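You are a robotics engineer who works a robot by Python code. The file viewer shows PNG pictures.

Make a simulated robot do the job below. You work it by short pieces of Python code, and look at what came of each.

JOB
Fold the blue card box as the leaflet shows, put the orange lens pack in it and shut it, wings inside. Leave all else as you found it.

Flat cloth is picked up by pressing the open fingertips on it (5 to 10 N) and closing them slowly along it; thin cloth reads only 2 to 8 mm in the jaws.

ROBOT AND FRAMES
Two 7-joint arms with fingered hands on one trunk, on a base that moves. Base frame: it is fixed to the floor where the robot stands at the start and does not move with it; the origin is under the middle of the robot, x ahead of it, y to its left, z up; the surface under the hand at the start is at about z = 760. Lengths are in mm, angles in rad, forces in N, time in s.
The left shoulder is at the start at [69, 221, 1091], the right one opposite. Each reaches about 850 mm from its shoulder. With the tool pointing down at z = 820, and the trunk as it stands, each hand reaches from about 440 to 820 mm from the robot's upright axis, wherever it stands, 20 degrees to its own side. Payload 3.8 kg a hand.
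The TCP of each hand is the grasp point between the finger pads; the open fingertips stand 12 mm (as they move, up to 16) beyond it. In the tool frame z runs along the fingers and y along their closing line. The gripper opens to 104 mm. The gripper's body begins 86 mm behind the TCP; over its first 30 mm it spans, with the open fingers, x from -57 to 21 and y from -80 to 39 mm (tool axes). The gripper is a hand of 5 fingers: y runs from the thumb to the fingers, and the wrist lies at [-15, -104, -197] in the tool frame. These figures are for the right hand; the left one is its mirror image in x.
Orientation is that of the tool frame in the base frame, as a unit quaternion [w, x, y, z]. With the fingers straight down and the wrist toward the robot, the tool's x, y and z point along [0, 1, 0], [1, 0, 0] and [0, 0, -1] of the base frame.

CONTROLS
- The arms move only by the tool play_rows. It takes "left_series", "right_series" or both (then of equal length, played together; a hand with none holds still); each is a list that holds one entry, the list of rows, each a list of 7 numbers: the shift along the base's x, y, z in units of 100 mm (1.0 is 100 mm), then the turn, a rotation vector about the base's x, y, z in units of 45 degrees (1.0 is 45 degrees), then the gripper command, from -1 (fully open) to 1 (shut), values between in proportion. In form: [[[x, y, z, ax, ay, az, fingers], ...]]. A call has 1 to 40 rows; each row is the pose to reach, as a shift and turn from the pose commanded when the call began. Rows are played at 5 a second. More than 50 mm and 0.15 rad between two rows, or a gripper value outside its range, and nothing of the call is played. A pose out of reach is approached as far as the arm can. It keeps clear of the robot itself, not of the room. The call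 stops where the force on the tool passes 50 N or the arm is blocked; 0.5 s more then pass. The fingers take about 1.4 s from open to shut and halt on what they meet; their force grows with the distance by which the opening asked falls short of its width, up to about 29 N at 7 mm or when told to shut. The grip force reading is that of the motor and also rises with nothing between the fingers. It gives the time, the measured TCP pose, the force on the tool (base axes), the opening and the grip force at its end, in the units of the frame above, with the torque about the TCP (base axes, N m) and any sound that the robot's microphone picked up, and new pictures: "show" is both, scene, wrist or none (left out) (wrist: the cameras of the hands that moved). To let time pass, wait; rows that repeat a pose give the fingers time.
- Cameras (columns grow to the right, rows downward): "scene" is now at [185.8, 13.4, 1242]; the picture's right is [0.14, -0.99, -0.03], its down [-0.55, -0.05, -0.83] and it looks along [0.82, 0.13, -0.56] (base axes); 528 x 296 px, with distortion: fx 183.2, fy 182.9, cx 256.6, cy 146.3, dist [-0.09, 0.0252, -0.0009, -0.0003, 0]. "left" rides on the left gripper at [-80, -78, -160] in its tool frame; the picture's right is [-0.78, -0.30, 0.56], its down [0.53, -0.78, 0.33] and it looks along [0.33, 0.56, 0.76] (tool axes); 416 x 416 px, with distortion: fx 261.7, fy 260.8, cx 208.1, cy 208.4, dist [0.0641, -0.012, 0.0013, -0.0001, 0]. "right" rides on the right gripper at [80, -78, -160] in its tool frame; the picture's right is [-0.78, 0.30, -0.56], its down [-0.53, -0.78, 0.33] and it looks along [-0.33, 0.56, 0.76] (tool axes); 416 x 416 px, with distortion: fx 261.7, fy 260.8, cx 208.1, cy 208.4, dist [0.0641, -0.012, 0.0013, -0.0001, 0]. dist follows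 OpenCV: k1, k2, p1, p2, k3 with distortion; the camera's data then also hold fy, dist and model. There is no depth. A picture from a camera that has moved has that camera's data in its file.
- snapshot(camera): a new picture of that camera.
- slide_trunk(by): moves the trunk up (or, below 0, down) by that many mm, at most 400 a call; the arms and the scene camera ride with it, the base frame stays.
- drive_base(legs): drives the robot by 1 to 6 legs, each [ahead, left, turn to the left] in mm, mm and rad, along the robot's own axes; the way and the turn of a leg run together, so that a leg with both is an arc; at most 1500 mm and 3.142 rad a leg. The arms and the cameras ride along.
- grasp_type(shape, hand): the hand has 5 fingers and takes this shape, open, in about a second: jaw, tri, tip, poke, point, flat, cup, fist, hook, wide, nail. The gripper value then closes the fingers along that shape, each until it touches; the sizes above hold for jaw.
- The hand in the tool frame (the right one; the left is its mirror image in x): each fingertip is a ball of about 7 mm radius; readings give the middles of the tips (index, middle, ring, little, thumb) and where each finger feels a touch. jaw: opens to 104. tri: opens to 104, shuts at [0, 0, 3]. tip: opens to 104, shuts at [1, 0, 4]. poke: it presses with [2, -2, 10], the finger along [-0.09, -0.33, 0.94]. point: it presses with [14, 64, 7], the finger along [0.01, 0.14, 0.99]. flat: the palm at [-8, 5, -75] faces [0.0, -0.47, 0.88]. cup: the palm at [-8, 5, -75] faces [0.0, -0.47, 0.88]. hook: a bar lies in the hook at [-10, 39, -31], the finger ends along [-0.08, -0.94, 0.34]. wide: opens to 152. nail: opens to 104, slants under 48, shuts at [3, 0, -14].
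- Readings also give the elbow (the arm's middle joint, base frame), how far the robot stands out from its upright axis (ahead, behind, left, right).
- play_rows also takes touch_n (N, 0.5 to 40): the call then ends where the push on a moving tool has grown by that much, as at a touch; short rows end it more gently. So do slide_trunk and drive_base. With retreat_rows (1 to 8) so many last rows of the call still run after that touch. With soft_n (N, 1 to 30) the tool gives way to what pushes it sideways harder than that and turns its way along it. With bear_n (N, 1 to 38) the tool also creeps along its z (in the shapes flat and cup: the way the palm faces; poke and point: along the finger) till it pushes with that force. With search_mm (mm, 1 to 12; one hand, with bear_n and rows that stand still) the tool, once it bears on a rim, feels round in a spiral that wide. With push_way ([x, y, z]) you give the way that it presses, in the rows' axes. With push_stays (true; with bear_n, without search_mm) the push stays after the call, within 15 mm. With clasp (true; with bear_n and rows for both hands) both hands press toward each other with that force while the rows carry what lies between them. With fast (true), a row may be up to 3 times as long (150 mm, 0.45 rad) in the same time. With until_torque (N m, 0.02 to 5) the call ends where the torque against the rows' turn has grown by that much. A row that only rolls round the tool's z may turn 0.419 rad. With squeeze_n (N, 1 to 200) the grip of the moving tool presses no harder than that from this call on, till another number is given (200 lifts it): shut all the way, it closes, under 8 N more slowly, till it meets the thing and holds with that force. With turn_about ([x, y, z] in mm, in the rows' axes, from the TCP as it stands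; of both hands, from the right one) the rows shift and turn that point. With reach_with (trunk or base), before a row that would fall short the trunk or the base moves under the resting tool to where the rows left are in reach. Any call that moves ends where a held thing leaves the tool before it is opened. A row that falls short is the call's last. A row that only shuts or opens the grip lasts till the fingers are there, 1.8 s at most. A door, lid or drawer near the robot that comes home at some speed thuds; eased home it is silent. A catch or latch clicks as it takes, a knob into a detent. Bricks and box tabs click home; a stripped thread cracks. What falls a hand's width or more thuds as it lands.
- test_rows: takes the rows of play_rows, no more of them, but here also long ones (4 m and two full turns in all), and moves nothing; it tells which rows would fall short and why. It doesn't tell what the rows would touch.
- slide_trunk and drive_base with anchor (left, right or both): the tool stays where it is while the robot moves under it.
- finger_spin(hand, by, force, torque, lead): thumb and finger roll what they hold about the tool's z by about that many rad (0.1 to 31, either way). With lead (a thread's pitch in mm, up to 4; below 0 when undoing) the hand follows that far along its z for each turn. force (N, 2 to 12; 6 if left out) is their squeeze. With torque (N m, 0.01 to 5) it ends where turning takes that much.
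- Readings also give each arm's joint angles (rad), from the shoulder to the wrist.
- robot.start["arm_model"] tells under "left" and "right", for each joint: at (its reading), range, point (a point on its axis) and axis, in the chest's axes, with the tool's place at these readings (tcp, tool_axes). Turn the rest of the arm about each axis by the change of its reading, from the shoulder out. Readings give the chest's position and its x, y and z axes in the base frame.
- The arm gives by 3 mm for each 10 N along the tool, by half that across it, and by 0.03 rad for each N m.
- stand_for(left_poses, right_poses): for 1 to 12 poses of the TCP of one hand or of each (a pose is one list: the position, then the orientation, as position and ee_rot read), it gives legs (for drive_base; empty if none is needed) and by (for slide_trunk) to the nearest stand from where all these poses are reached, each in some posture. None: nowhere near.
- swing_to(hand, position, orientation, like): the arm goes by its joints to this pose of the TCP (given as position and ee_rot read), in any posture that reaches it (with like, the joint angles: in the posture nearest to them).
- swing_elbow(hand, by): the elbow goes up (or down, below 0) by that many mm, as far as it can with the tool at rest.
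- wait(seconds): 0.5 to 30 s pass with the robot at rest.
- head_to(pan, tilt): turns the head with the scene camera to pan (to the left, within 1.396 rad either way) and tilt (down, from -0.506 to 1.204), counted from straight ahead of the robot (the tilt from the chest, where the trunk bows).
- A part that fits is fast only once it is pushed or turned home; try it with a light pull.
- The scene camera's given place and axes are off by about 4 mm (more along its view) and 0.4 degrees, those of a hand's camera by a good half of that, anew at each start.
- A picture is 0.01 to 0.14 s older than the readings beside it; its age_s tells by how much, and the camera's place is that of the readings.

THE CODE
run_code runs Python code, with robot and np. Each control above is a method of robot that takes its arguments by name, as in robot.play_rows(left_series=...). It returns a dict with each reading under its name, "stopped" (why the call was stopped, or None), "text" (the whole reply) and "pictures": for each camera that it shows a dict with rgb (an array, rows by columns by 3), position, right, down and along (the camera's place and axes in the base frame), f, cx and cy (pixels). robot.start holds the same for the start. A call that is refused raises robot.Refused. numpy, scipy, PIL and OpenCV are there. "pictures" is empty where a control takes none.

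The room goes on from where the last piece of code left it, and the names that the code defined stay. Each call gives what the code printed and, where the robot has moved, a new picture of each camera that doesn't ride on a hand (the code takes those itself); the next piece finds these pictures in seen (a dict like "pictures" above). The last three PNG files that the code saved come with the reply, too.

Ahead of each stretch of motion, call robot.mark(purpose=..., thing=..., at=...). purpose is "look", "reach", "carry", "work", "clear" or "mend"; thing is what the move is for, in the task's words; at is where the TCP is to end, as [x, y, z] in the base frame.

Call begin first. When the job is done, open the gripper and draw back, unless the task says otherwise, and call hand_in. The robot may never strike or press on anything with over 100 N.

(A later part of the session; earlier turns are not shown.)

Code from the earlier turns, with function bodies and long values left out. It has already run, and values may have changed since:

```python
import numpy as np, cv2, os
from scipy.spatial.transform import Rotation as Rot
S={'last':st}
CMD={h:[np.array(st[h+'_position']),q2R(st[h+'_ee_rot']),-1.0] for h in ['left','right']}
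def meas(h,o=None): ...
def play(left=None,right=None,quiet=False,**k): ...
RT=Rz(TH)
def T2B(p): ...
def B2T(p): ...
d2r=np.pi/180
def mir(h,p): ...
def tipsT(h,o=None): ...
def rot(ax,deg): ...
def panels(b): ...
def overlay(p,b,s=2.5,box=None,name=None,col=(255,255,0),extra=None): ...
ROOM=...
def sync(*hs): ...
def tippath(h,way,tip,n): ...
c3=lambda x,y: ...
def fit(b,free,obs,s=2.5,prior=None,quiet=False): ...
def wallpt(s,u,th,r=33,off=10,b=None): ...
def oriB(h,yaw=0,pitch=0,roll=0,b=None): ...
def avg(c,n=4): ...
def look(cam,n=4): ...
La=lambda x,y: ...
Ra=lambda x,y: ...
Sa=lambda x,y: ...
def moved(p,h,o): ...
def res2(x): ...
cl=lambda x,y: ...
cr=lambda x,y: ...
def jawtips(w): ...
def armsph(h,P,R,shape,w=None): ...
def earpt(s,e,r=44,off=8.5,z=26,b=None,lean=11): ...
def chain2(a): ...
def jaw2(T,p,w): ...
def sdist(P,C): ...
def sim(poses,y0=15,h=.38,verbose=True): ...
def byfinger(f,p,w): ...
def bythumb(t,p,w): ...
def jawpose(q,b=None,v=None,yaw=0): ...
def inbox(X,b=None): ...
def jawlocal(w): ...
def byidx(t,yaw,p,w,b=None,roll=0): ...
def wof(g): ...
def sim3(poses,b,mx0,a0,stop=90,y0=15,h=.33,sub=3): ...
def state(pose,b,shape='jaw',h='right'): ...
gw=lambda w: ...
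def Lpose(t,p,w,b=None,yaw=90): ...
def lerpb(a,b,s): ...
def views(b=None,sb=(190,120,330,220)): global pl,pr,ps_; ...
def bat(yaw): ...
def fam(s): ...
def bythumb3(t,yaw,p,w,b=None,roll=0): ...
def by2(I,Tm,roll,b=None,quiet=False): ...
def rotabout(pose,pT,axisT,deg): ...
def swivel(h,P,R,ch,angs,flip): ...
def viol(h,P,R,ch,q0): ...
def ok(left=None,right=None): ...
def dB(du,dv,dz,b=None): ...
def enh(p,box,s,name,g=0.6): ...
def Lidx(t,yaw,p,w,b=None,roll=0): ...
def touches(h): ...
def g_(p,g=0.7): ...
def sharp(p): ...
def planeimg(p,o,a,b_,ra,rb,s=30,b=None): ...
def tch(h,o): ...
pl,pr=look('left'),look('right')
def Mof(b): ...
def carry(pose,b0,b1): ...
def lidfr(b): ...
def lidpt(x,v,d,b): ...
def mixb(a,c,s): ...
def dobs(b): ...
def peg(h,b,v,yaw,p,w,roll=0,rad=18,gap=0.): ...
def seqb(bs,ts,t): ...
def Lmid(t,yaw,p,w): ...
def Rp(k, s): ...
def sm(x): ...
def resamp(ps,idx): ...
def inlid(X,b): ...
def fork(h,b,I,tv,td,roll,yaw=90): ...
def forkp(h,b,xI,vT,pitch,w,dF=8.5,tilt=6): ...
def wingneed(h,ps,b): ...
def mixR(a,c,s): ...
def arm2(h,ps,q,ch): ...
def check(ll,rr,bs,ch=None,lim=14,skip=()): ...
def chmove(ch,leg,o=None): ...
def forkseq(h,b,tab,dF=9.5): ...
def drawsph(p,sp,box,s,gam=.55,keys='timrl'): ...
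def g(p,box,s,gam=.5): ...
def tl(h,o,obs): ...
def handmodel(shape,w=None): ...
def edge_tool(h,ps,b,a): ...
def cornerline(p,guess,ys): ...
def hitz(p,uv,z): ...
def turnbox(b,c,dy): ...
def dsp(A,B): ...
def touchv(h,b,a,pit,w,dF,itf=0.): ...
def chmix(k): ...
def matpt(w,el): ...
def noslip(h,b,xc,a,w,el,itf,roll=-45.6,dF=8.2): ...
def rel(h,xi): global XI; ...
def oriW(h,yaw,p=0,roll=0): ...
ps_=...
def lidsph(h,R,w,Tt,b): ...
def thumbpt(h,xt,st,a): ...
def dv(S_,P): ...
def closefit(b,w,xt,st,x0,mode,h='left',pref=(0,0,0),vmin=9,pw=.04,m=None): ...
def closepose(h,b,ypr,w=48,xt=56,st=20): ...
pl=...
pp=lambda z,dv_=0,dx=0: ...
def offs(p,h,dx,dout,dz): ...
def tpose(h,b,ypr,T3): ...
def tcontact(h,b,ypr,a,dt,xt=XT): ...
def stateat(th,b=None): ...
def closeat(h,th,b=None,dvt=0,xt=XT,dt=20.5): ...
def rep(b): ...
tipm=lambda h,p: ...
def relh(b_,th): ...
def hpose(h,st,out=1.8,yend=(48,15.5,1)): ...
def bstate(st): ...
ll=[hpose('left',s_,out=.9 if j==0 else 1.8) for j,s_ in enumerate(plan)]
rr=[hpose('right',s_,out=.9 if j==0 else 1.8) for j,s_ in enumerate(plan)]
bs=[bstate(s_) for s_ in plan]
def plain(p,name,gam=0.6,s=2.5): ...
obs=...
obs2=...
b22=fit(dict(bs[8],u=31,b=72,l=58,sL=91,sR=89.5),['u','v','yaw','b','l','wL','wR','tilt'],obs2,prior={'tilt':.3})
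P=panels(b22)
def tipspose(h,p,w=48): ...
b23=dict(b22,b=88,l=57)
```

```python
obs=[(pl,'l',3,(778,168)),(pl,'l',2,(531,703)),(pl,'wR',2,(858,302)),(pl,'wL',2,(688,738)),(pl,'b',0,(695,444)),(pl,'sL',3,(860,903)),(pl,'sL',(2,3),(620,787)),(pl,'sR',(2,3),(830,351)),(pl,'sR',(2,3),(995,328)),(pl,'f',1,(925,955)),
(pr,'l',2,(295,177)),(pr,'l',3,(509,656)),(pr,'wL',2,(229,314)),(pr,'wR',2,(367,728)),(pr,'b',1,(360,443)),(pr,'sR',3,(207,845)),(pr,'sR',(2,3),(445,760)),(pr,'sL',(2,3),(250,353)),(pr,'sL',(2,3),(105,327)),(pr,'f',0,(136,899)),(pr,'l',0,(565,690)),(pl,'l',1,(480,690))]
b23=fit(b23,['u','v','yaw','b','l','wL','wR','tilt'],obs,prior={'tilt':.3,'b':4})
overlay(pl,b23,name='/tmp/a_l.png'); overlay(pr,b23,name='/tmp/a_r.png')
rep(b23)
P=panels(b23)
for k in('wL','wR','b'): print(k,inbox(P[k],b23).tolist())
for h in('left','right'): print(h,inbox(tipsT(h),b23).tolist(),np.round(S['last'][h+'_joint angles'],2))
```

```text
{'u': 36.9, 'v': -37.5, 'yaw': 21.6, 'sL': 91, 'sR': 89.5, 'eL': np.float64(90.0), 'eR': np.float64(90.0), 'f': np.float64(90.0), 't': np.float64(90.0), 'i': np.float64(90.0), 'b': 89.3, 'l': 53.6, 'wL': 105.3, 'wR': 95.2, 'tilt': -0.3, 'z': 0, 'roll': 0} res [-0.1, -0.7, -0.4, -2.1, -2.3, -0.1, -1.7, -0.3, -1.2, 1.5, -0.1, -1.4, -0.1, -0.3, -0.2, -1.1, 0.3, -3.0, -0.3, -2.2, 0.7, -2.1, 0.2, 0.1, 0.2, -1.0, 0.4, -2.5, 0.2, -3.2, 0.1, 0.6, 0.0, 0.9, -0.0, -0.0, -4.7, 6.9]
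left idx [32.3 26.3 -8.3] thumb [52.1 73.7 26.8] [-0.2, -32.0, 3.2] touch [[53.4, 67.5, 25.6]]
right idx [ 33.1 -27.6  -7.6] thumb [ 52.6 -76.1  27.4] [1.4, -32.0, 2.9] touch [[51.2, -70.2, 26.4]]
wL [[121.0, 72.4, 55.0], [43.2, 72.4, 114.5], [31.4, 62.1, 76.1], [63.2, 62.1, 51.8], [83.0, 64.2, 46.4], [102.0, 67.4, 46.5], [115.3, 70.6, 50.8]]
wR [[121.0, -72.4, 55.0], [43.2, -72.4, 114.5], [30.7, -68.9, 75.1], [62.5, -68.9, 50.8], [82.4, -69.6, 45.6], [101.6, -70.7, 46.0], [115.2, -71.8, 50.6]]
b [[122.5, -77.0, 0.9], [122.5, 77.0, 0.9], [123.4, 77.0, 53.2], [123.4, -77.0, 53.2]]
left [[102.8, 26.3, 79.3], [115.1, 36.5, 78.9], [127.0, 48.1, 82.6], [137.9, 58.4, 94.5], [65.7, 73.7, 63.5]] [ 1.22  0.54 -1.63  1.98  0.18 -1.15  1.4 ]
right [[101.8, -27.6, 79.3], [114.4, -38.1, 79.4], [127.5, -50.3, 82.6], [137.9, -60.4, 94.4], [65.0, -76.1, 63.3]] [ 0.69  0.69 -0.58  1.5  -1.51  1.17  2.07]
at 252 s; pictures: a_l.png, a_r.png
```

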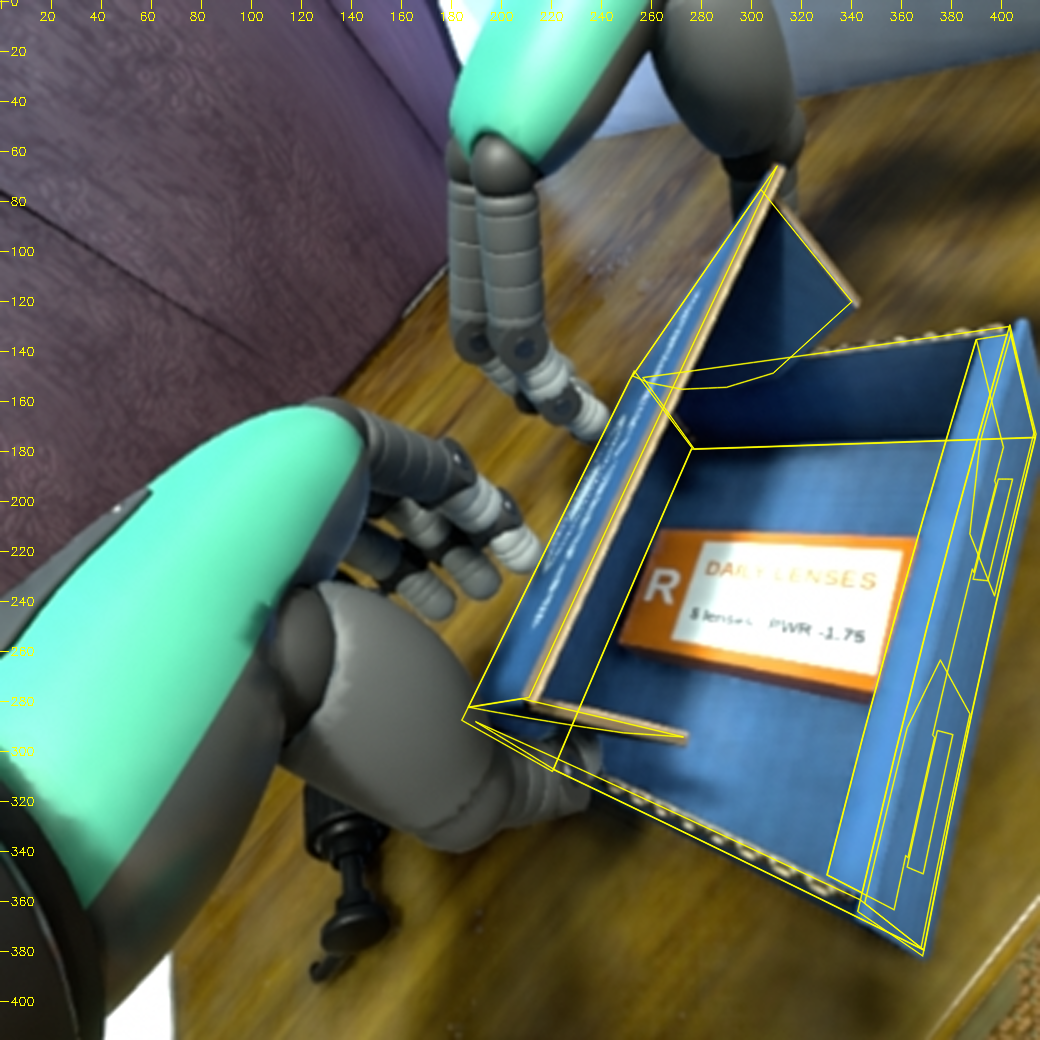

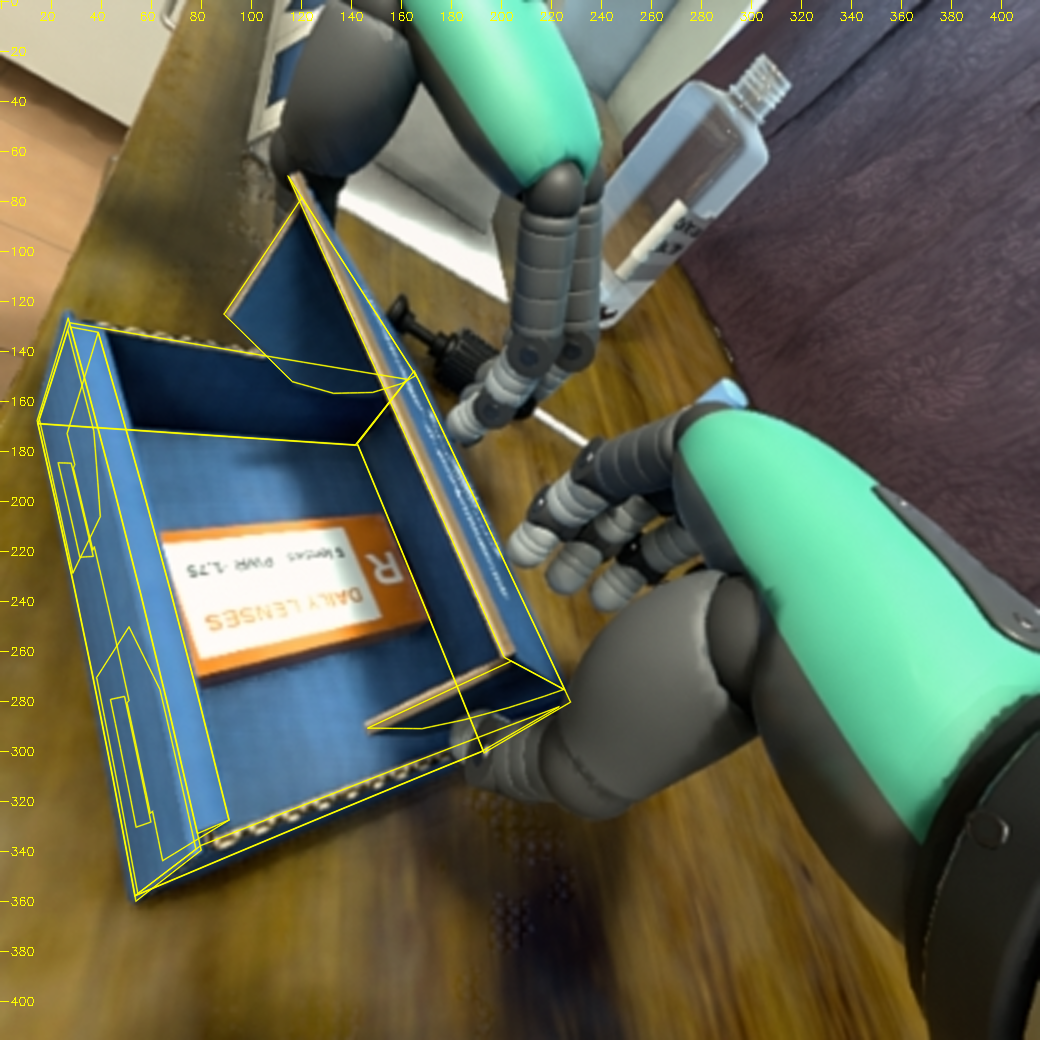

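```python
b23.update(tilt=0,b=89.5,l=53.4)
I0={h:tipsT(h)[0].copy() for h in('left','right')}
C1={h:(CMD[h][0].copy(),CMD[h][1],CMD[h][2]) for h in I0}
vx=RT.apply(rot([0,0,1],b23['yaw'])@[0,-1,0])   # axis about which the lid closes (base frame)
L0={h:inlid(I0[h],b23) for h in I0}; print(L0)
def ipose(h,e,dv_,ro,dxl=0,press=0):
    s=1 if h=='left' else -1
    bb=dict(b23,b=90,l=90-e); roll=7*((37-e)-ro)*d2r
    X=lidpt(L0[h][0]-roll+dxl,L0[h][1]+s*dv_,-8.5+press,bb)
    Q=Rot.from_rotvec(vx*ro*d2r)
    return (T2B(X)+Q.apply(C1[h][0]-T2B(I0[h])),Q*C1[h][1],C1[h][2]),bb
pl2=[(35,0,0,.6),(33,4,0,1),(31,10,0,1),(27,15,2,1),(21,16,6,1),(14,16,10,1),(7,16,14,1),(1,16,17,1),(-2,16,18,1.3)]
ll=[ipose('left',e,a,r,0,p)[0] for e,a,r,p in pl2]; rr=[ipose('right',e,a,r,0,p)[0] for e,a,r,p in pl2]
bs=[dict(ipose('left',e,a,r)[1],wL=(100 if a<5 else 88),wR=(94 if a<5 else 88)) for e,a,r,p in pl2]
check(ll,rr,bs)
for j in range(len(ll)):
    print(j,[(k,inbox(tipspose(h,ps[j])[k],b23).tolist()) for h,ps in(('left',ll),('right',rr)) for k in 'imt'])
ok(ll,rr)
```

```text
{'left': array([31.5, 26.3, -8.2]), 'right': array([ 32.3, -27.6,  -7.6])}
0  | l [96. 41. 74.] st2 0.00 e0 t-wL:-2.8 i-l:0.1 t-l:4.7 t-sL:5.6 | r [137. -58.  75.] st1 0.00 e0 t-wR:-1.0 i-l:1.0 t-sR:5.9 | LR 26 i-i
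1  | l [94. 44. 73.] st4 0.00 e0 i-l:-0.3 t-wL:1.1 t-sL:4.3 m-l:6.3 | r [137. -62.  74.] st4 0.00 e0 i-l:0.6 t-wR:3.0 t-sR:5.7 | LR 34 i-i
2  | l [91. 50. 72.] st6 0.00 e0 i-l:-0.2 t-wL:1.8 t-sL:5.7 m-l:6.0 | r [139. -67.  73.] st6 0.00 e0 i-l:0.6 t-wR:6.5 m-l:6.9 
3  | l [88. 54. 70.] st6 0.03 e0 i-l:-0.2 m-l:5.6 t-wL:6.8 | r [140. -72.  70.] st6 0.03 e0 i-l:0.6 m-l:6.5 
4  | l [86. 54. 66.] st4 0.07 e0 i-l:-0.1 m-l:5.3 t-sL:6.1 | r [139. -74.  67.] st4 0.07 e0 i-l:0.6 m-l:6.1 
5  | l [85. 54. 61.] st5 0.07 e0 i-l:-0.1 m-l:4.7 t-sL:5.7 | r [138. -74.  62.] st5 0.07 e0 i-l:0.6 m-l:5.5 
6  | l [85. 54. 57.] st5 0.07 e0 i-l:-0.0 m-l:4.2 t-sL:5.6 | r [137. -75.  58.] st5 0.07 e0 i-l:0.6 m-l:4.8 wrist-wall:11.4 
7  | l [85. 54. 53.] st4 0.05 e0 i-l:0.1 m-l:3.6 t-sL:5.5 | r [137. -75.  54.] st4 0.05 e0 i-l:0.5 m-l:4.2 wrist-wall:8.6 
8  | l [85. 54. 51.] st2 0.02 e0 i-l:-0.2 m-l:3.0 t-sL:5.4 | r [137. -75.  52.] st2 0.02 e0 i-l:0.2 m-l:3.5 wrist-wall:7.8 
0 [('i', [100.5, 24.5, 79.1]), ('m', [113.0, 36.0, 78.8]), ('t', [63.4, 73.3, 63.4]), ('i', [101.4, -28.3, 79.5]), ('m', [114.2, -39.6, 79.2]), ('t', [65.3, -77.9, 63.9])]
1 [('i', [99.6, 28.5, 77.9]), ('m', [112.1, 40.0, 77.6]), ('t', [62.5, 77.3, 62.2]), ('i', [100.5, -32.3, 78.3]), ('m', [113.3, -43.6, 78.0]), ('t', [64.5, -81.9, 62.6])]
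2 [('i', [99.1, 34.5, 77.0]), ('m', [111.6, 46.0, 76.7]), ('t', [61.9, 83.3, 61.3]), ('i', [99.9, -38.3, 77.4]), ('m', [112.7, -49.6, 77.1]), ('t', [63.9, -87.9, 61.7])]
3 [('i', [97.7, 39.5, 75.2]), ('m', [110.3, 51.0, 75.3]), ('t', [61.2, 88.3, 58.2]), ('i', [98.6, -43.3, 75.6]), ('m', [111.3, -54.6, 75.8]), ('t', [63.1, -92.9, 58.7])]
4 [('i', [95.9, 40.5, 72.4]), ('m', [108.4, 52.0, 73.4]), ('t', [60.6, 89.3, 53.0]), ('i', [96.7, -44.3, 72.9]), ('m', [109.4, -55.6, 73.9]), ('t', [62.5, -93.9, 53.5])]
5 [('i', [94.2, 40.5, 69.0]), ('m', [106.6, 52.0, 70.9]), ('t', [60.4, 89.3, 47.1]), ('i', [95.0, -44.3, 69.5]), ('m', [107.6, -55.6, 71.4]), ('t', [62.2, -93.9, 47.8])]
6 [('i', [93.0, 40.5, 65.5]), ('m', [105.2, 52.0, 68.2]), ('t', [60.7, 89.3, 41.3]), ('i', [93.7, -44.3, 66.0]), ('m', [106.1, -55.6, 68.8]), ('t', [62.5, -93.9, 42.0])]
7 [('i', [92.3, 40.5, 62.4]), ('m', [104.4, 52.0, 65.8]), ('t', [61.4, 89.3, 36.5]), ('i', [93.0, -44.3, 62.9]), ('m', [105.3, -55.6, 66.3]), ('t', [63.1, -93.9, 37.3])]
8 [('i', [92.2, 40.5, 60.5]), ('m', [104.2, 52.0, 64.1]), ('t', [61.7, 89.3, 34.2]), ('i', [92.9, -44.3, 61.0]), ('m', [105.1, -55.6, 64.7]), ('t', [63.4, -93.9, 34.9])]
every row is in reach
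at 252 s; pictures: scene
```

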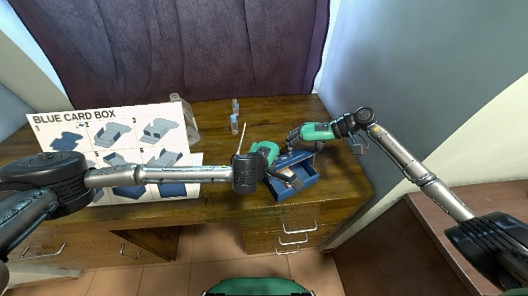

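```python
print(ROOM)
ux=RT.apply(rot([0,0,1],b23['yaw'])@[1,0,0])
def ipose(h,e,dv_,ro,dxl=0,press=0,lean=0):
    s=1 if h=='left' else -1
    bb=dict(b23,b=90,l=90-e); roll=7*((37-e)-ro)*d2r
    X=lidpt(L0[h][0]-roll+dxl,L0[h][1]+s*dv_,-8.5+press,bb)
    Q=Rot.from_rotvec(ux*s*lean*d2r)*Rot.from_rotvec(vx*ro*d2r)
    return (T2B(X)+Q.apply(C1[h][0]-T2B(I0[h])),Q*C1[h][1],C1[h][2]),bb
pl2=[(35,0,0,.8,0),(33,4,0,1.2,.5),(31,9,0,1.2,1.5),(27,13,2,1.2,3),(21,14,6,1.2,4.5),(14,14,10,1.2,6),(7,14,13,1.2,7),(1,14,15,1.2,7.5),(-2,14,16,1.5,7.5)]
ll=[ipose('left',e,a,r,0,p,le*.7)[0] for e,a,r,p,le in pl2]; rr=[ipose('right',e,a,r,0,p,le)[0] for e,a,r,p,le in pl2]
bs=[dict(ipose('left',e,a,r)[1],wL=(100 if a<5 else 88),wR=(94 if a<5 else 88)) for e,a,r,p,le in pl2]
check(ll,rr,bs,lim=30,skip=('l','b'))
print([(k,inbox(tipspose(h,ps[-1])[k],b23).tolist()) for h,ps in(('left',ll),('right',rr)) for k in 'imt'])
ok(ll,rr)
```

```text
{'table': ((-3, -300, -700), (650, 1150, 0)), 'wall': ((-25, -2000, -700), (700, -300, 1500)), 'cab': ((-460, -2000, -700), (-25, -365, 40)), 'pump': ((125, 135, 0), (385, 215, 40)), 'wallL': ((-35, 1150, -700), (700, 2000, 1500))}
0  | l [96. 41. 74.] st2 0.00 e0 t-wL:-2.8 t-sL:5.4 | r [137. -58.  75.] st1 0.00 e0 t-wR:-1.0 t-sR:5.8 | LR 26 i-i
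1  | l [94. 44. 73.] st4 0.01 e0 t-wL:1.1 t-sL:4.5 | r [137. -62.  74.] st4 0.01 e0 t-wR:3.1 t-sR:6.0 | LR 34 i-i
2  | l [91. 49. 73.] st5 0.01 e0 t-wL:1.1 t-sL:5.9 | r [139. -67.  73.] st5 0.02 e0 t-wR:5.9 t-sR:8.6 fore-wall:29.5 
3  | l [89. 52. 71.] st5 0.04 e0 t-wL:5.4 t-sL:7.0 | r [139. -71.  72.] st5 0.04 e0 t-wR:10.3 t-sR:10.7 fore-wall:28.4 
4  | l [87. 53. 67.] st4 0.07 e0 t-sL:5.8 t-wL:6.9 | r [138. -72.  69.] st4 0.07 e0 t-sR:10.0 t-wR:11.9 fore-wall:27.6 
5  | l [86. 52. 63.] st4 0.07 e0 t-sL:5.2 t-wL:7.5 | r [137. -73.  65.] st4 0.07 e0 t-sR:9.3 t-wR:12.6 fore-wall:28.3 
6  | l [85. 52. 59.] st4 0.05 e0 t-sL:5.4 t-wL:7.9 | r [136. -73.  61.] st4 0.06 e0 t-sR:9.4 t-wR:13.2 fore-wall:28.9 
7  | l [85. 52. 56.] st3 0.04 e0 t-sL:5.6 t-wL:8.2 r-wL:14.2 | r [136. -74.  58.] st3 0.04 e0 t-sR:9.8 t-wR:13.6 r-wR:14.4 fore-wall:29.4 
8  | l [85. 52. 54.] st2 0.02 e0 t-sL:5.6 t-wL:8.3 r-wL:13.3 | r [136. -74.  56.] st2 0.02 e0 t-sR:9.8 r-wR:13.4 t-wR:13.7 wrist-wall:28.3 
[('i', [92.4, 38.4, 60.2]), ('m', [104.5, 49.6, 64.4]), ('t', [61.1, 89.3, 39.5]), ('i', [93.1, -42.2, 60.9]), ('m', [105.5, -52.9, 65.5]), ('t', [62.8, -94.6, 42.5])]
every row is in reach
at 252 s; pictures: scene
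```

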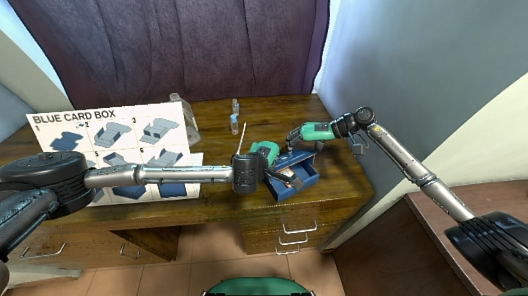

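```python
robot.mark(purpose="work", thing="lid of the blue card box, press it shut", at=list(map(float,ll[-1][0])))
if ok(ll,rr):
    o=play(ll,rr,touch_n=12)
b24=dict(b23,b=90,l=90,wL=88,wR=88)
views(b24,(200,100,360,230)); rep(b24)
plain(pl,'/tmp/p_l.png'); plain(pr,'/tmp/p_r.png')
```

```text
every row is in reach
t 254.0 stopped None {}
  left [482.8, 62.0, 816.5] [0.092, 0.807, 0.544, 0.212] F [1.6, 0.0, 4.0] T [-0.1, -0.13, 0.01] w 47.7 g 0.0 elb [305.1, 423.1, 1030.9]
  right [547.2, -58.7, 818.8] [0.158, 0.09, 0.97, 0.162] F [-0.3, 0.3, 4.0] T [0.13, 0.0, 0.01] w 48.2 g 0.0 elb [168.2, -315.7, 965.4]
   > left_touch: [[-8.8, 33.2, 12.1], -, -, -, -]
   > right_touch: [[10.3, 32.9, 12.8], -, -, -, -]
   > left joints allow a turn about the tool's z of: [1.396, -1.571]
   > right joints allow a turn about the tool's z of: [1.222, -4.189]
   > stops so far: 1
left idx [ 29.4  40.3 -10.8] thumb [59.9 89.  11.7] [0.3, -30.2, 3.4] touch [[27.1, 35.1, -2.3]]
right idx [ 29.6 -42.2 -10.4] thumb [ 59.9 -93.8   8.7] [0.2, -31.9, 3.0] touch [[27.9, -36.8, -1.9]]
at 254 s; pictures: scene, a_s.png, p_l.png, p_r.png
```

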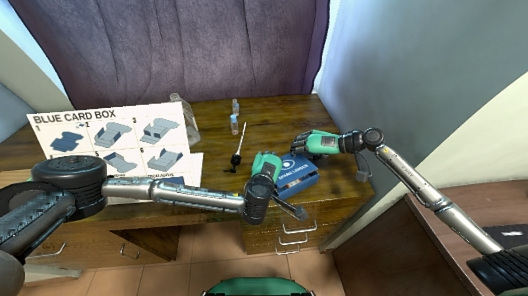

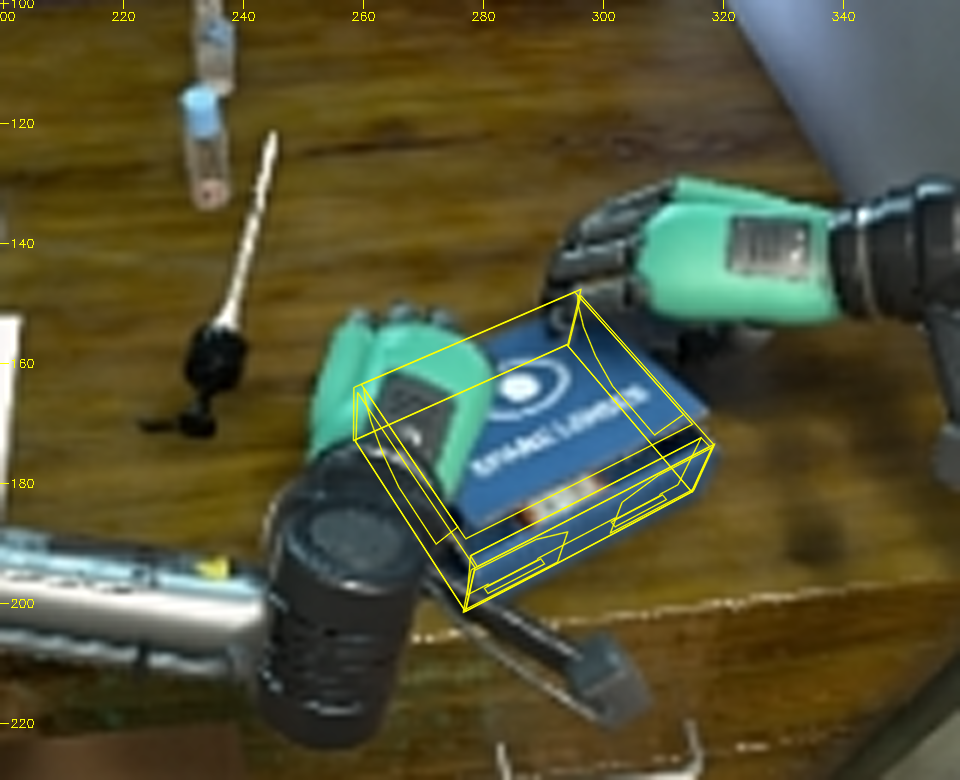

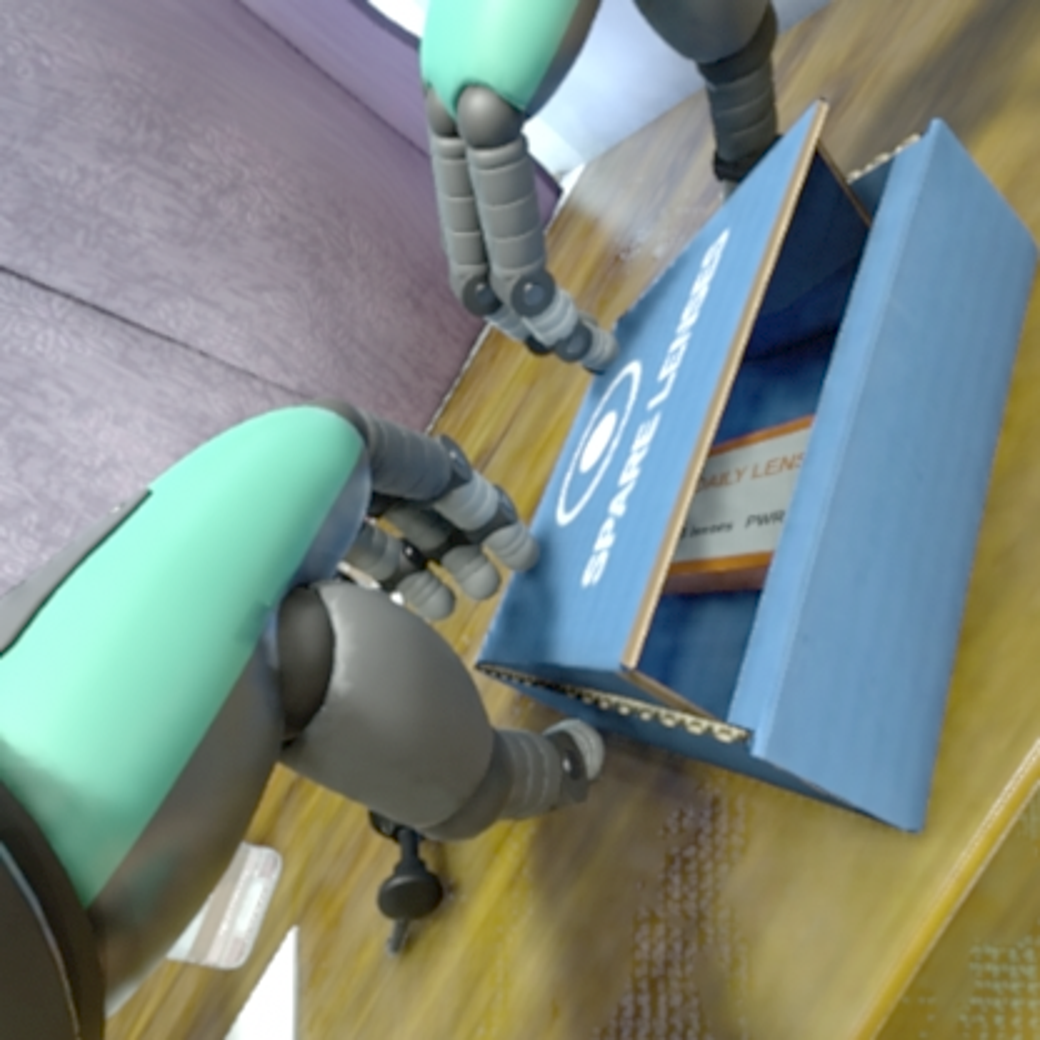

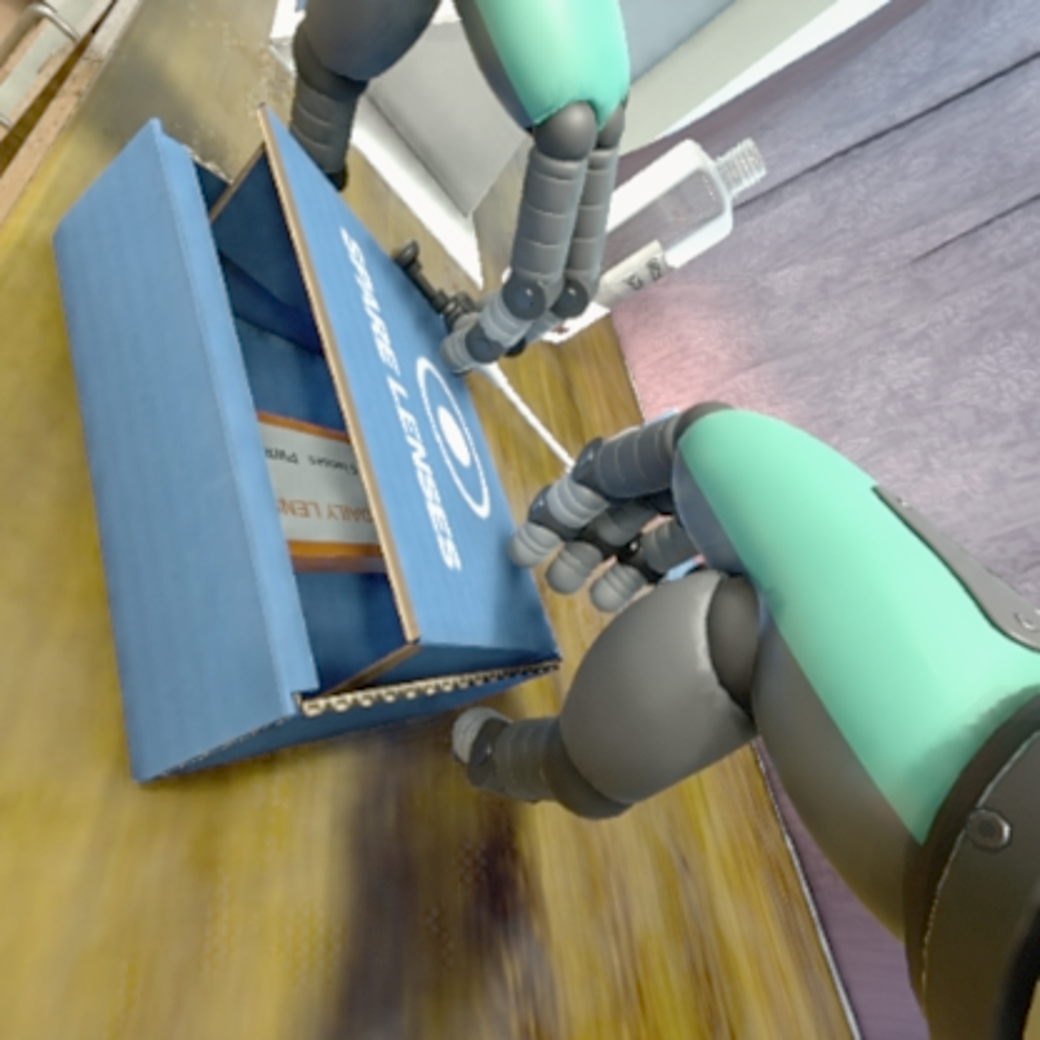

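```python
obs=[(pl,'l',3,(822,101)),(pl,'l',2,(629,668)),(pl,'sL',3,(750,740)),(pl,'sL',2,(482,669)),(pl,'sR',(2,3),(855,176)),(pl,'f',1,(920,829)),(pl,'f',0,(1036,252)),
(pr,'l',2,(262,107)),(pr,'l',3,(412,641)),(pr,'sR',3,(301,708)),(pr,'sR',2,(557,666)),(pr,'sL',(2,3),(220,174)),(pr,'f',0,(138,779)),(pr,'f',1,(56,240)),(pr,'l',0,(558,654)),(pl,'l',1,(478,660))]
b24=fit(dict(b24,l=82),['u','v','yaw','b','l','z'],obs,prior={'z':1,'b':2})
overlay(pl,b24,name='/tmp/a_l.png'); overlay(pr,b24,name='/tmp/a_r.png')
rep(b24)
P=panels(b24)
for k in('wL','l','b'): print(k,inbox(P[k],b24).tolist())
for h in('left','right'): print(h,inbox(tipsT(h),b24).tolist(),np.round(S['last'][h+'_joint angles'],2), S['last'][h+'_fingertips'], (meas(h)[0]-CMD[h][0]).round(1))
```

```text
{'u': 36.0, 'v': -37.1, 'yaw': 21.4, 'sL': 91, 'sR': 89.5, 'eL': np.float64(90.0), 'eR': np.float64(90.0), 'f': np.float64(90.0), 't': np.float64(90.0), 'i': np.float64(90.0), 'b': 97.1, 'l': 71.9, 'wL': 88, 'wR': 88, 'tilt': 0, 'z': 0.2, 'roll': 0} res [-1.1, -0.5, -2.9, -1.2, 0.2, -0.5, -4.8, 0.3, 1.0, -4.2, 1.9, -4.9, -0.0, -3.8, 1.3, -3.0, 0.7, -5.7, 0.3, -1.0, -1.3, 1.5, -0.3, 1.1, -0.7, -0.1, -2.0, -2.1, -2.9, -0.6]
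left idx [24.1 39.9 -6.5] thumb [49.9 88.5 21.4] [0.3, -30.2, 3.4] touch [[20.2, 34.8, 1.3]]
right idx [ 23.9 -42.5  -6.2] thumb [ 49.9 -94.3  18.4] [0.2, -31.9, 3.0] touch [[20.6, -37.1, 1.8]]
wL [[113.1, 72.4, 54.2], [16.9, 72.4, 72.9], [23.2, 73.8, 31.9], [62.5, 73.8, 24.3], [82.6, 73.5, 28.5], [99.7, 73.1, 37.4], [109.8, 72.6, 47.7]]
l [[116.0, -72.4, 53.6], [116.0, 72.4, 53.6], [9.5, 72.4, 74.3], [9.5, -72.4, 74.3]]
b [[122.5, -77.0, 1.7], [122.5, 77.0, 1.7], [116.0, 77.0, 53.6], [116.0, -77.0, 53.6]]
left [[93.6, 39.9, 64.6], [104.9, 50.5, 67.3], [115.2, 61.7, 75.1], [122.1, 70.9, 90.4], [62.9, 88.5, 42.1]] [ 1.19  0.46 -1.78  1.98 -0.1  -1.36  1.38] [[-5.0, 31.3, 2.9], [10.7, 30.8, 3.9], [27.3, 31.4, -0.1], [42.0, 34.3, -12.0], [0.3, -30.2, 3.4]] [-0.5  1.   2.9]
right [[93.7, -42.5, 64.2], [105.7, -52.5, 69.1], [117.3, -63.7, 77.4], [124.0, -72.0, 92.8], [63.6, -94.3, 45.1]] [ 0.47  0.76 -0.48  1.62 -1.47  0.94  1.76] [[5.8, 30.8, 3.9], [-10.6, 31.3, 3.7], [-28.4, 31.7, 0.2], [-42.7, 34.2, -11.6], [0.2, -31.9, 3.0]] [-0.6  0.2  3.3]
at 254 s; pictures: a_l.png, a_r.png
```

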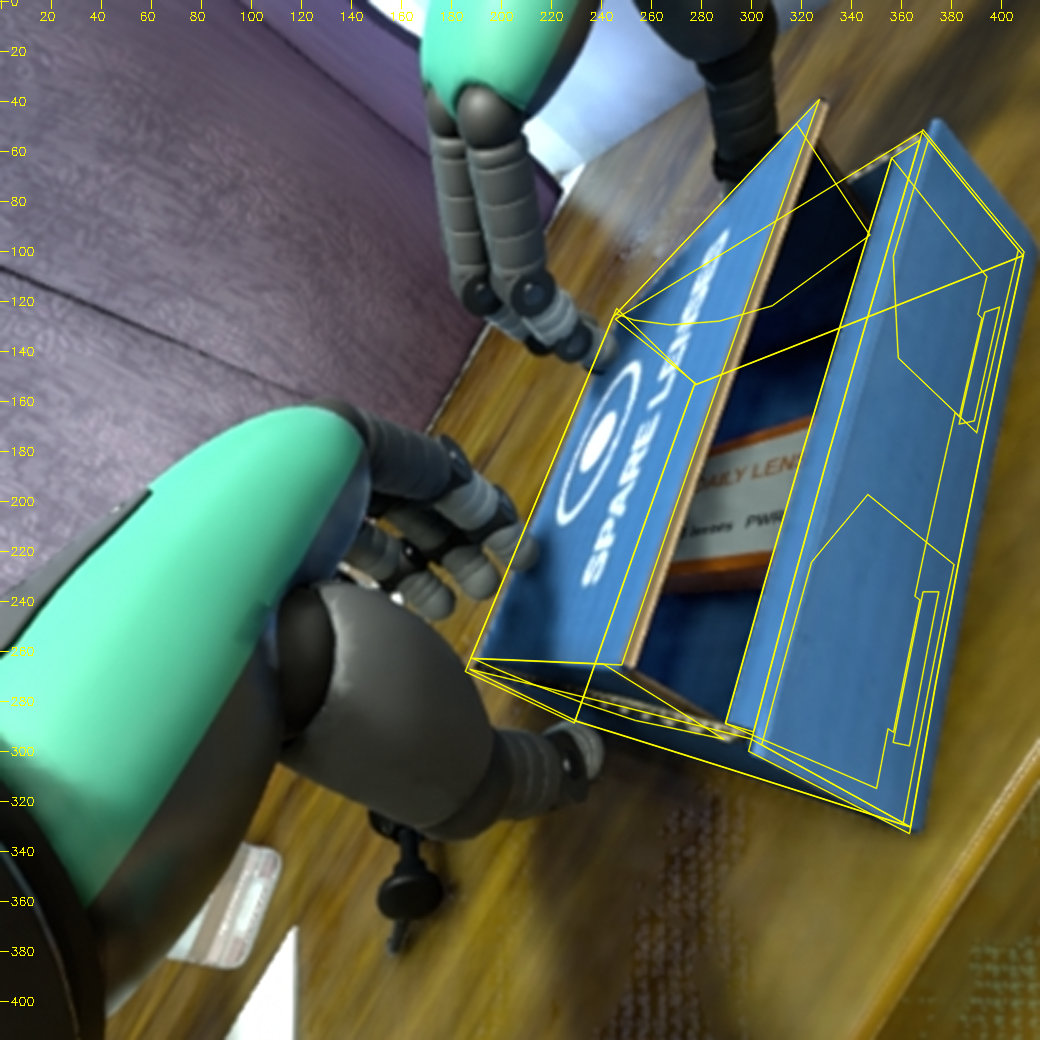

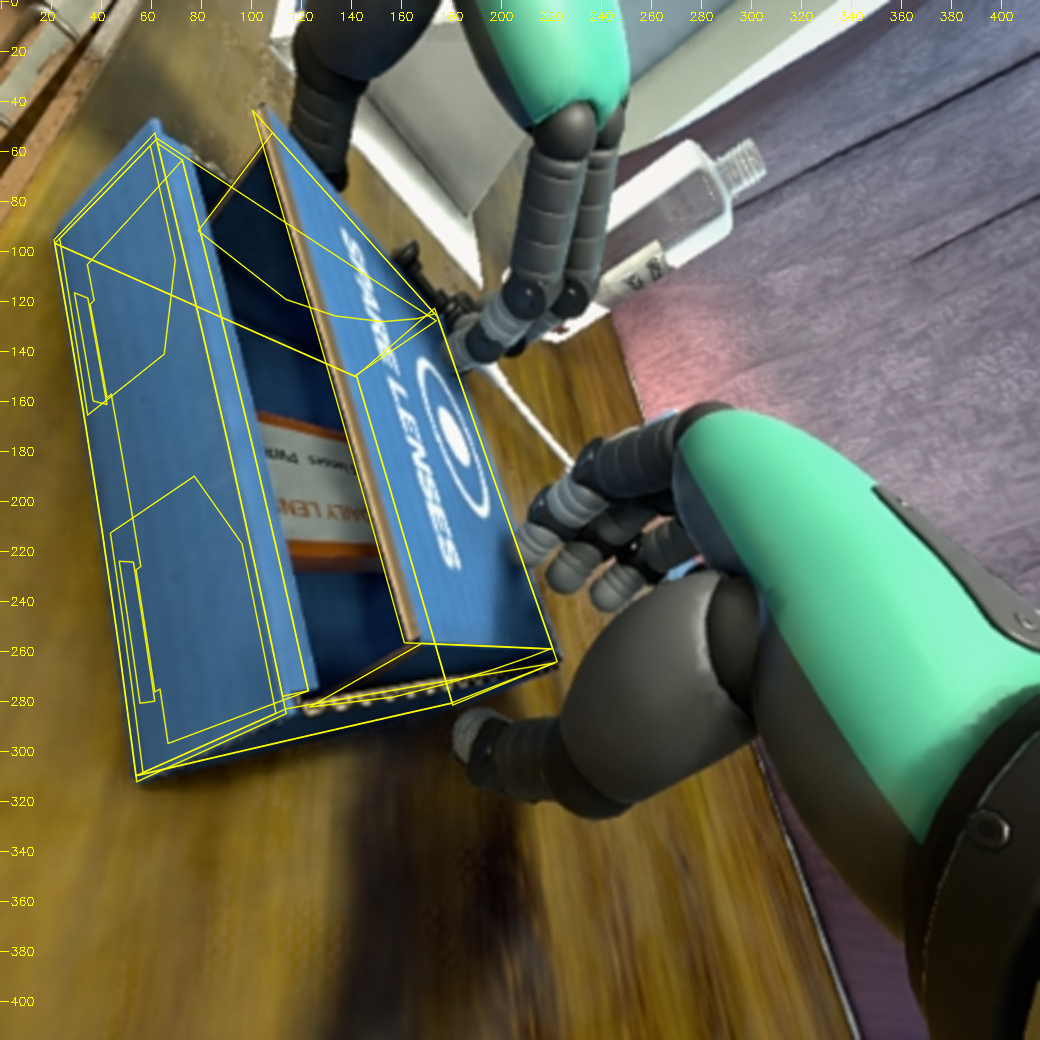

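```python
def shifted(h,dz,dx=0,dout=0): 
    return (CMD[h][0]+dB(dx,dout*(1 if h=='left' else -1),dz,b23),CMD[h][1],CMD[h][2])
ll=[shifted('left',-z) for z in(2.5,5,6.8)]; rr=[shifted('right',-z) for z in(2.5,5,6.8)]
robot.mark(purpose="work", thing="lid of the blue card box, press it shut", at=list(map(float,ll[-1][0])))
if ok(ll,rr):
    o=play(ll,rr,touch_n=10)
b25=dict(b23,b=90,l=90,wL=88,wR=88,u=36)
views(b25,(200,100,360,230)); rep(b25)
plain(pl,'/tmp/p_l.png'); plain(pr,'/tmp/p_r.png')
```

```text
every row is in reach
t 255.2 stopped None {}
  left [483.6, 61.7, 810.3] [0.093, 0.807, 0.543, 0.212] F [0.0, -1.1, 4.8] T [-0.08, -0.16, -0.03] w 46.6 g 0.0 elb [308.2, 419.8, 1031.7]
  right [546.5, -57.8, 811.6] [0.158, 0.091, 0.969, 0.164] F [-0.1, 0.5, 4.4] T [0.19, 0.0, 0.05] w 46.8 g 0.1 elb [170.2, -313.9, 968.9]
   > left_touch: [[-10.0, 33.2, 12.4], -, -, -, -]
   > right_touch: [[10.4, 33.0, 11.6], -, -, -, -]
   > left joints allow a turn about the tool's z of: [1.396, -1.571]
   > right joints allow a turn about the tool's z of: [1.222, -4.189]
   > stops so far: 1
left idx [28.5 39.2 -2.8] thumb [58.5 88.1 18. ] [0.3, -30.2, 3.4] touch [[26.5, 33.3, 4.4]]
right idx [ 28.2 -40.6  -2.6] thumb [ 59.4 -93.   16. ] [0.2, -31.9, 3.0] touch [[27.7, -36.0, 4.0]]
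at 255 s; pictures: scene, a_s.png, p_l.png, p_r.png
```

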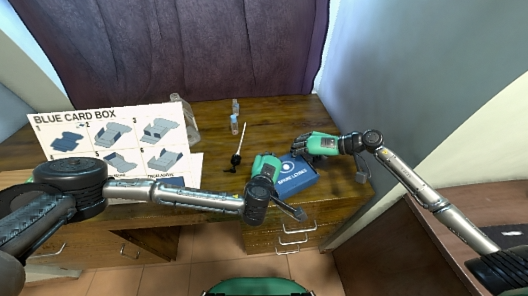

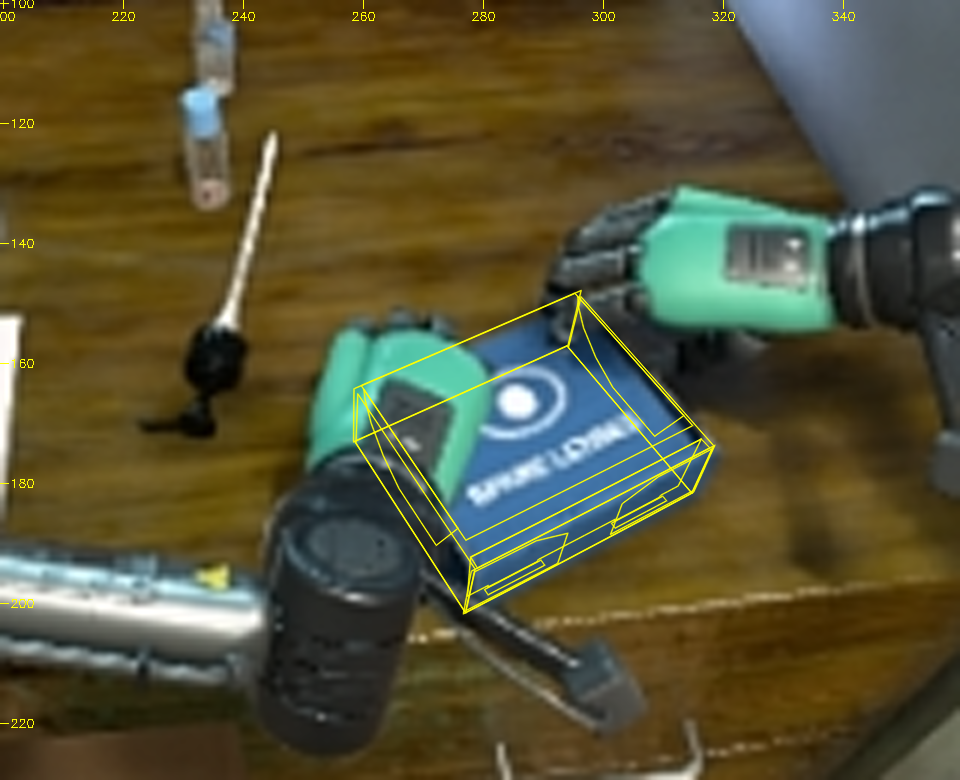

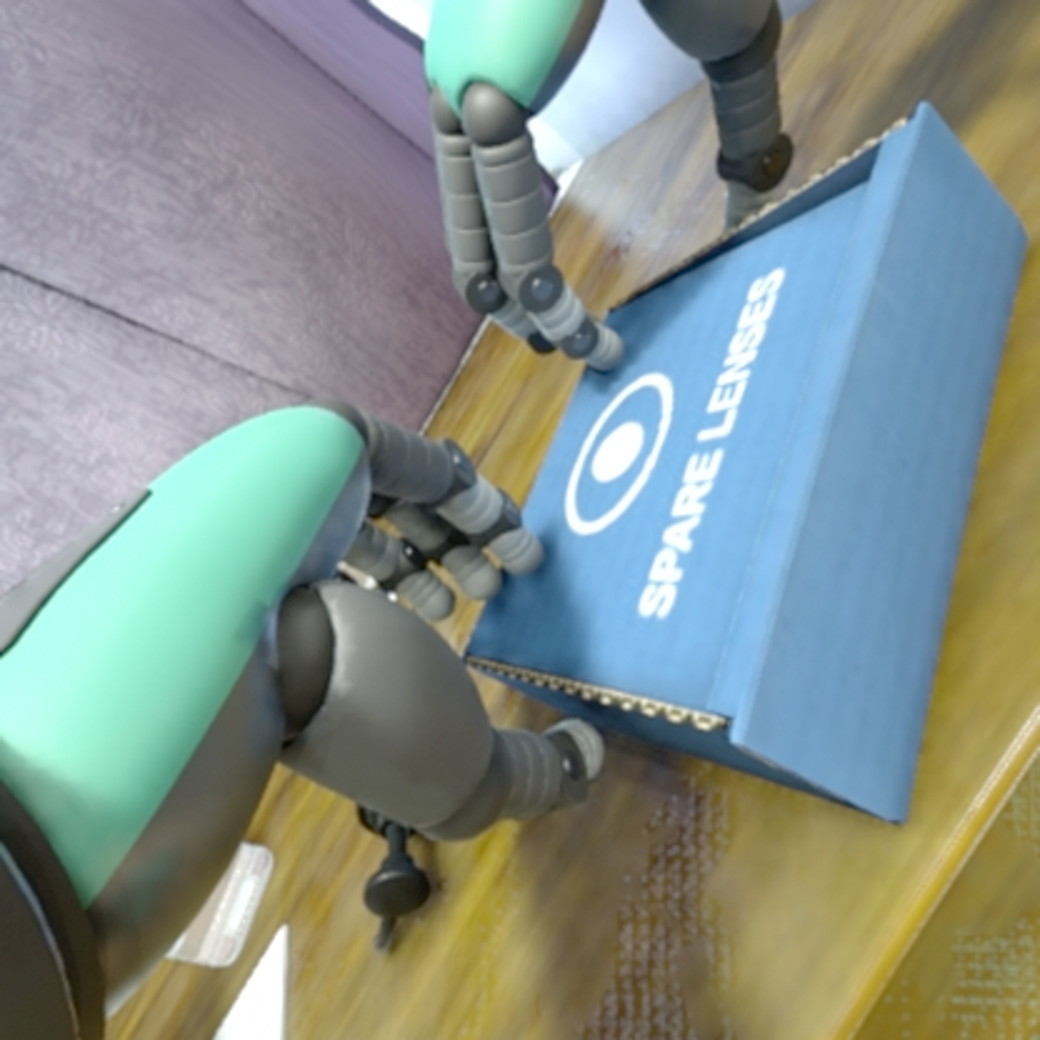

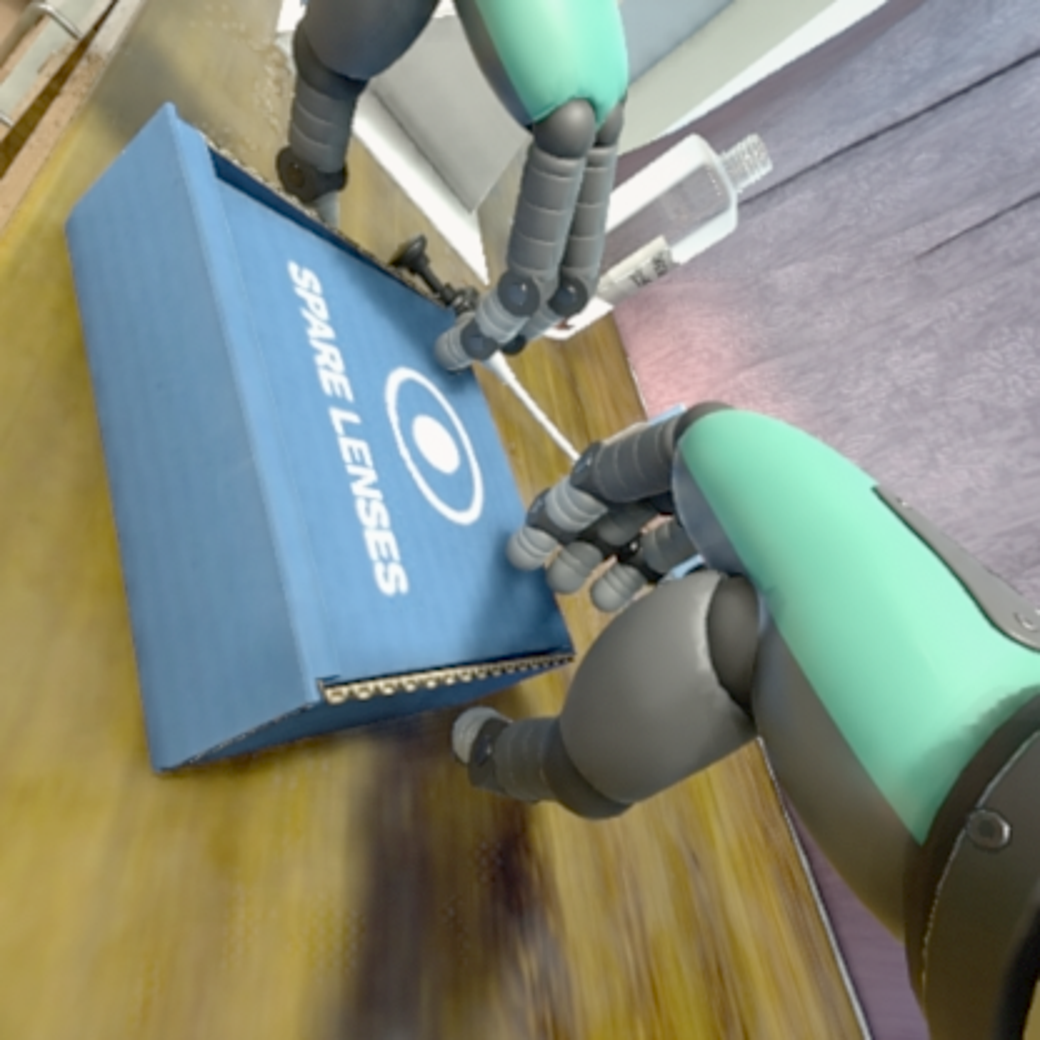

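```python
zs=(2,5,8,12,17)
ll=[shifted('left',z) for z in zs]; rr=[shifted('right',z) for z in zs]
robot.mark(purpose="clear", thing="lid of the blue card box", at=list(map(float,ll[-1][0])))
if ok(ll,rr):
    o=play(ll,rr)
views(b25,(200,100,360,230)); rep(b25)
plain(pl,'/tmp/p_l.png'); plain(pr,'/tmp/p_r.png')
```

```text
every row is in reach
t 256.6 stopped None {}
  left [483.4, 61.0, 824.2] [0.09, 0.809, 0.543, 0.208] F [1.1, 0.7, 1.1] T [0.04, 0.03, 0.01] w 47.3 g 0.1 elb [309.1, 423.4, 1034.1]
  right [548.0, -58.6, 825.5] [0.156, 0.091, 0.971, 0.16] F [0.2, 0.8, -0.1] T [0.01, 0.02, -0.01] w 47.8 g 0.0 elb [167.8, -319.4, 973.0]
   > left joints allow a turn about the tool's z of: [1.396, -1.571]
   > right joints allow a turn about the tool's z of: [1.222, -4.189]
   > stops so far: 1
left idx [ 28.9  38.7 -16.4] thumb [58.7 87.8  4.8] [0.4, -30.5, 4.4] touch []
right idx [ 28.2 -42.6 -17.4] thumb [ 58.5 -94.4   1.9] [0.2, -31.9, 3.0] touch []
at 257 s; pictures: scene, a_s.png, p_l.png, p_r.png
```

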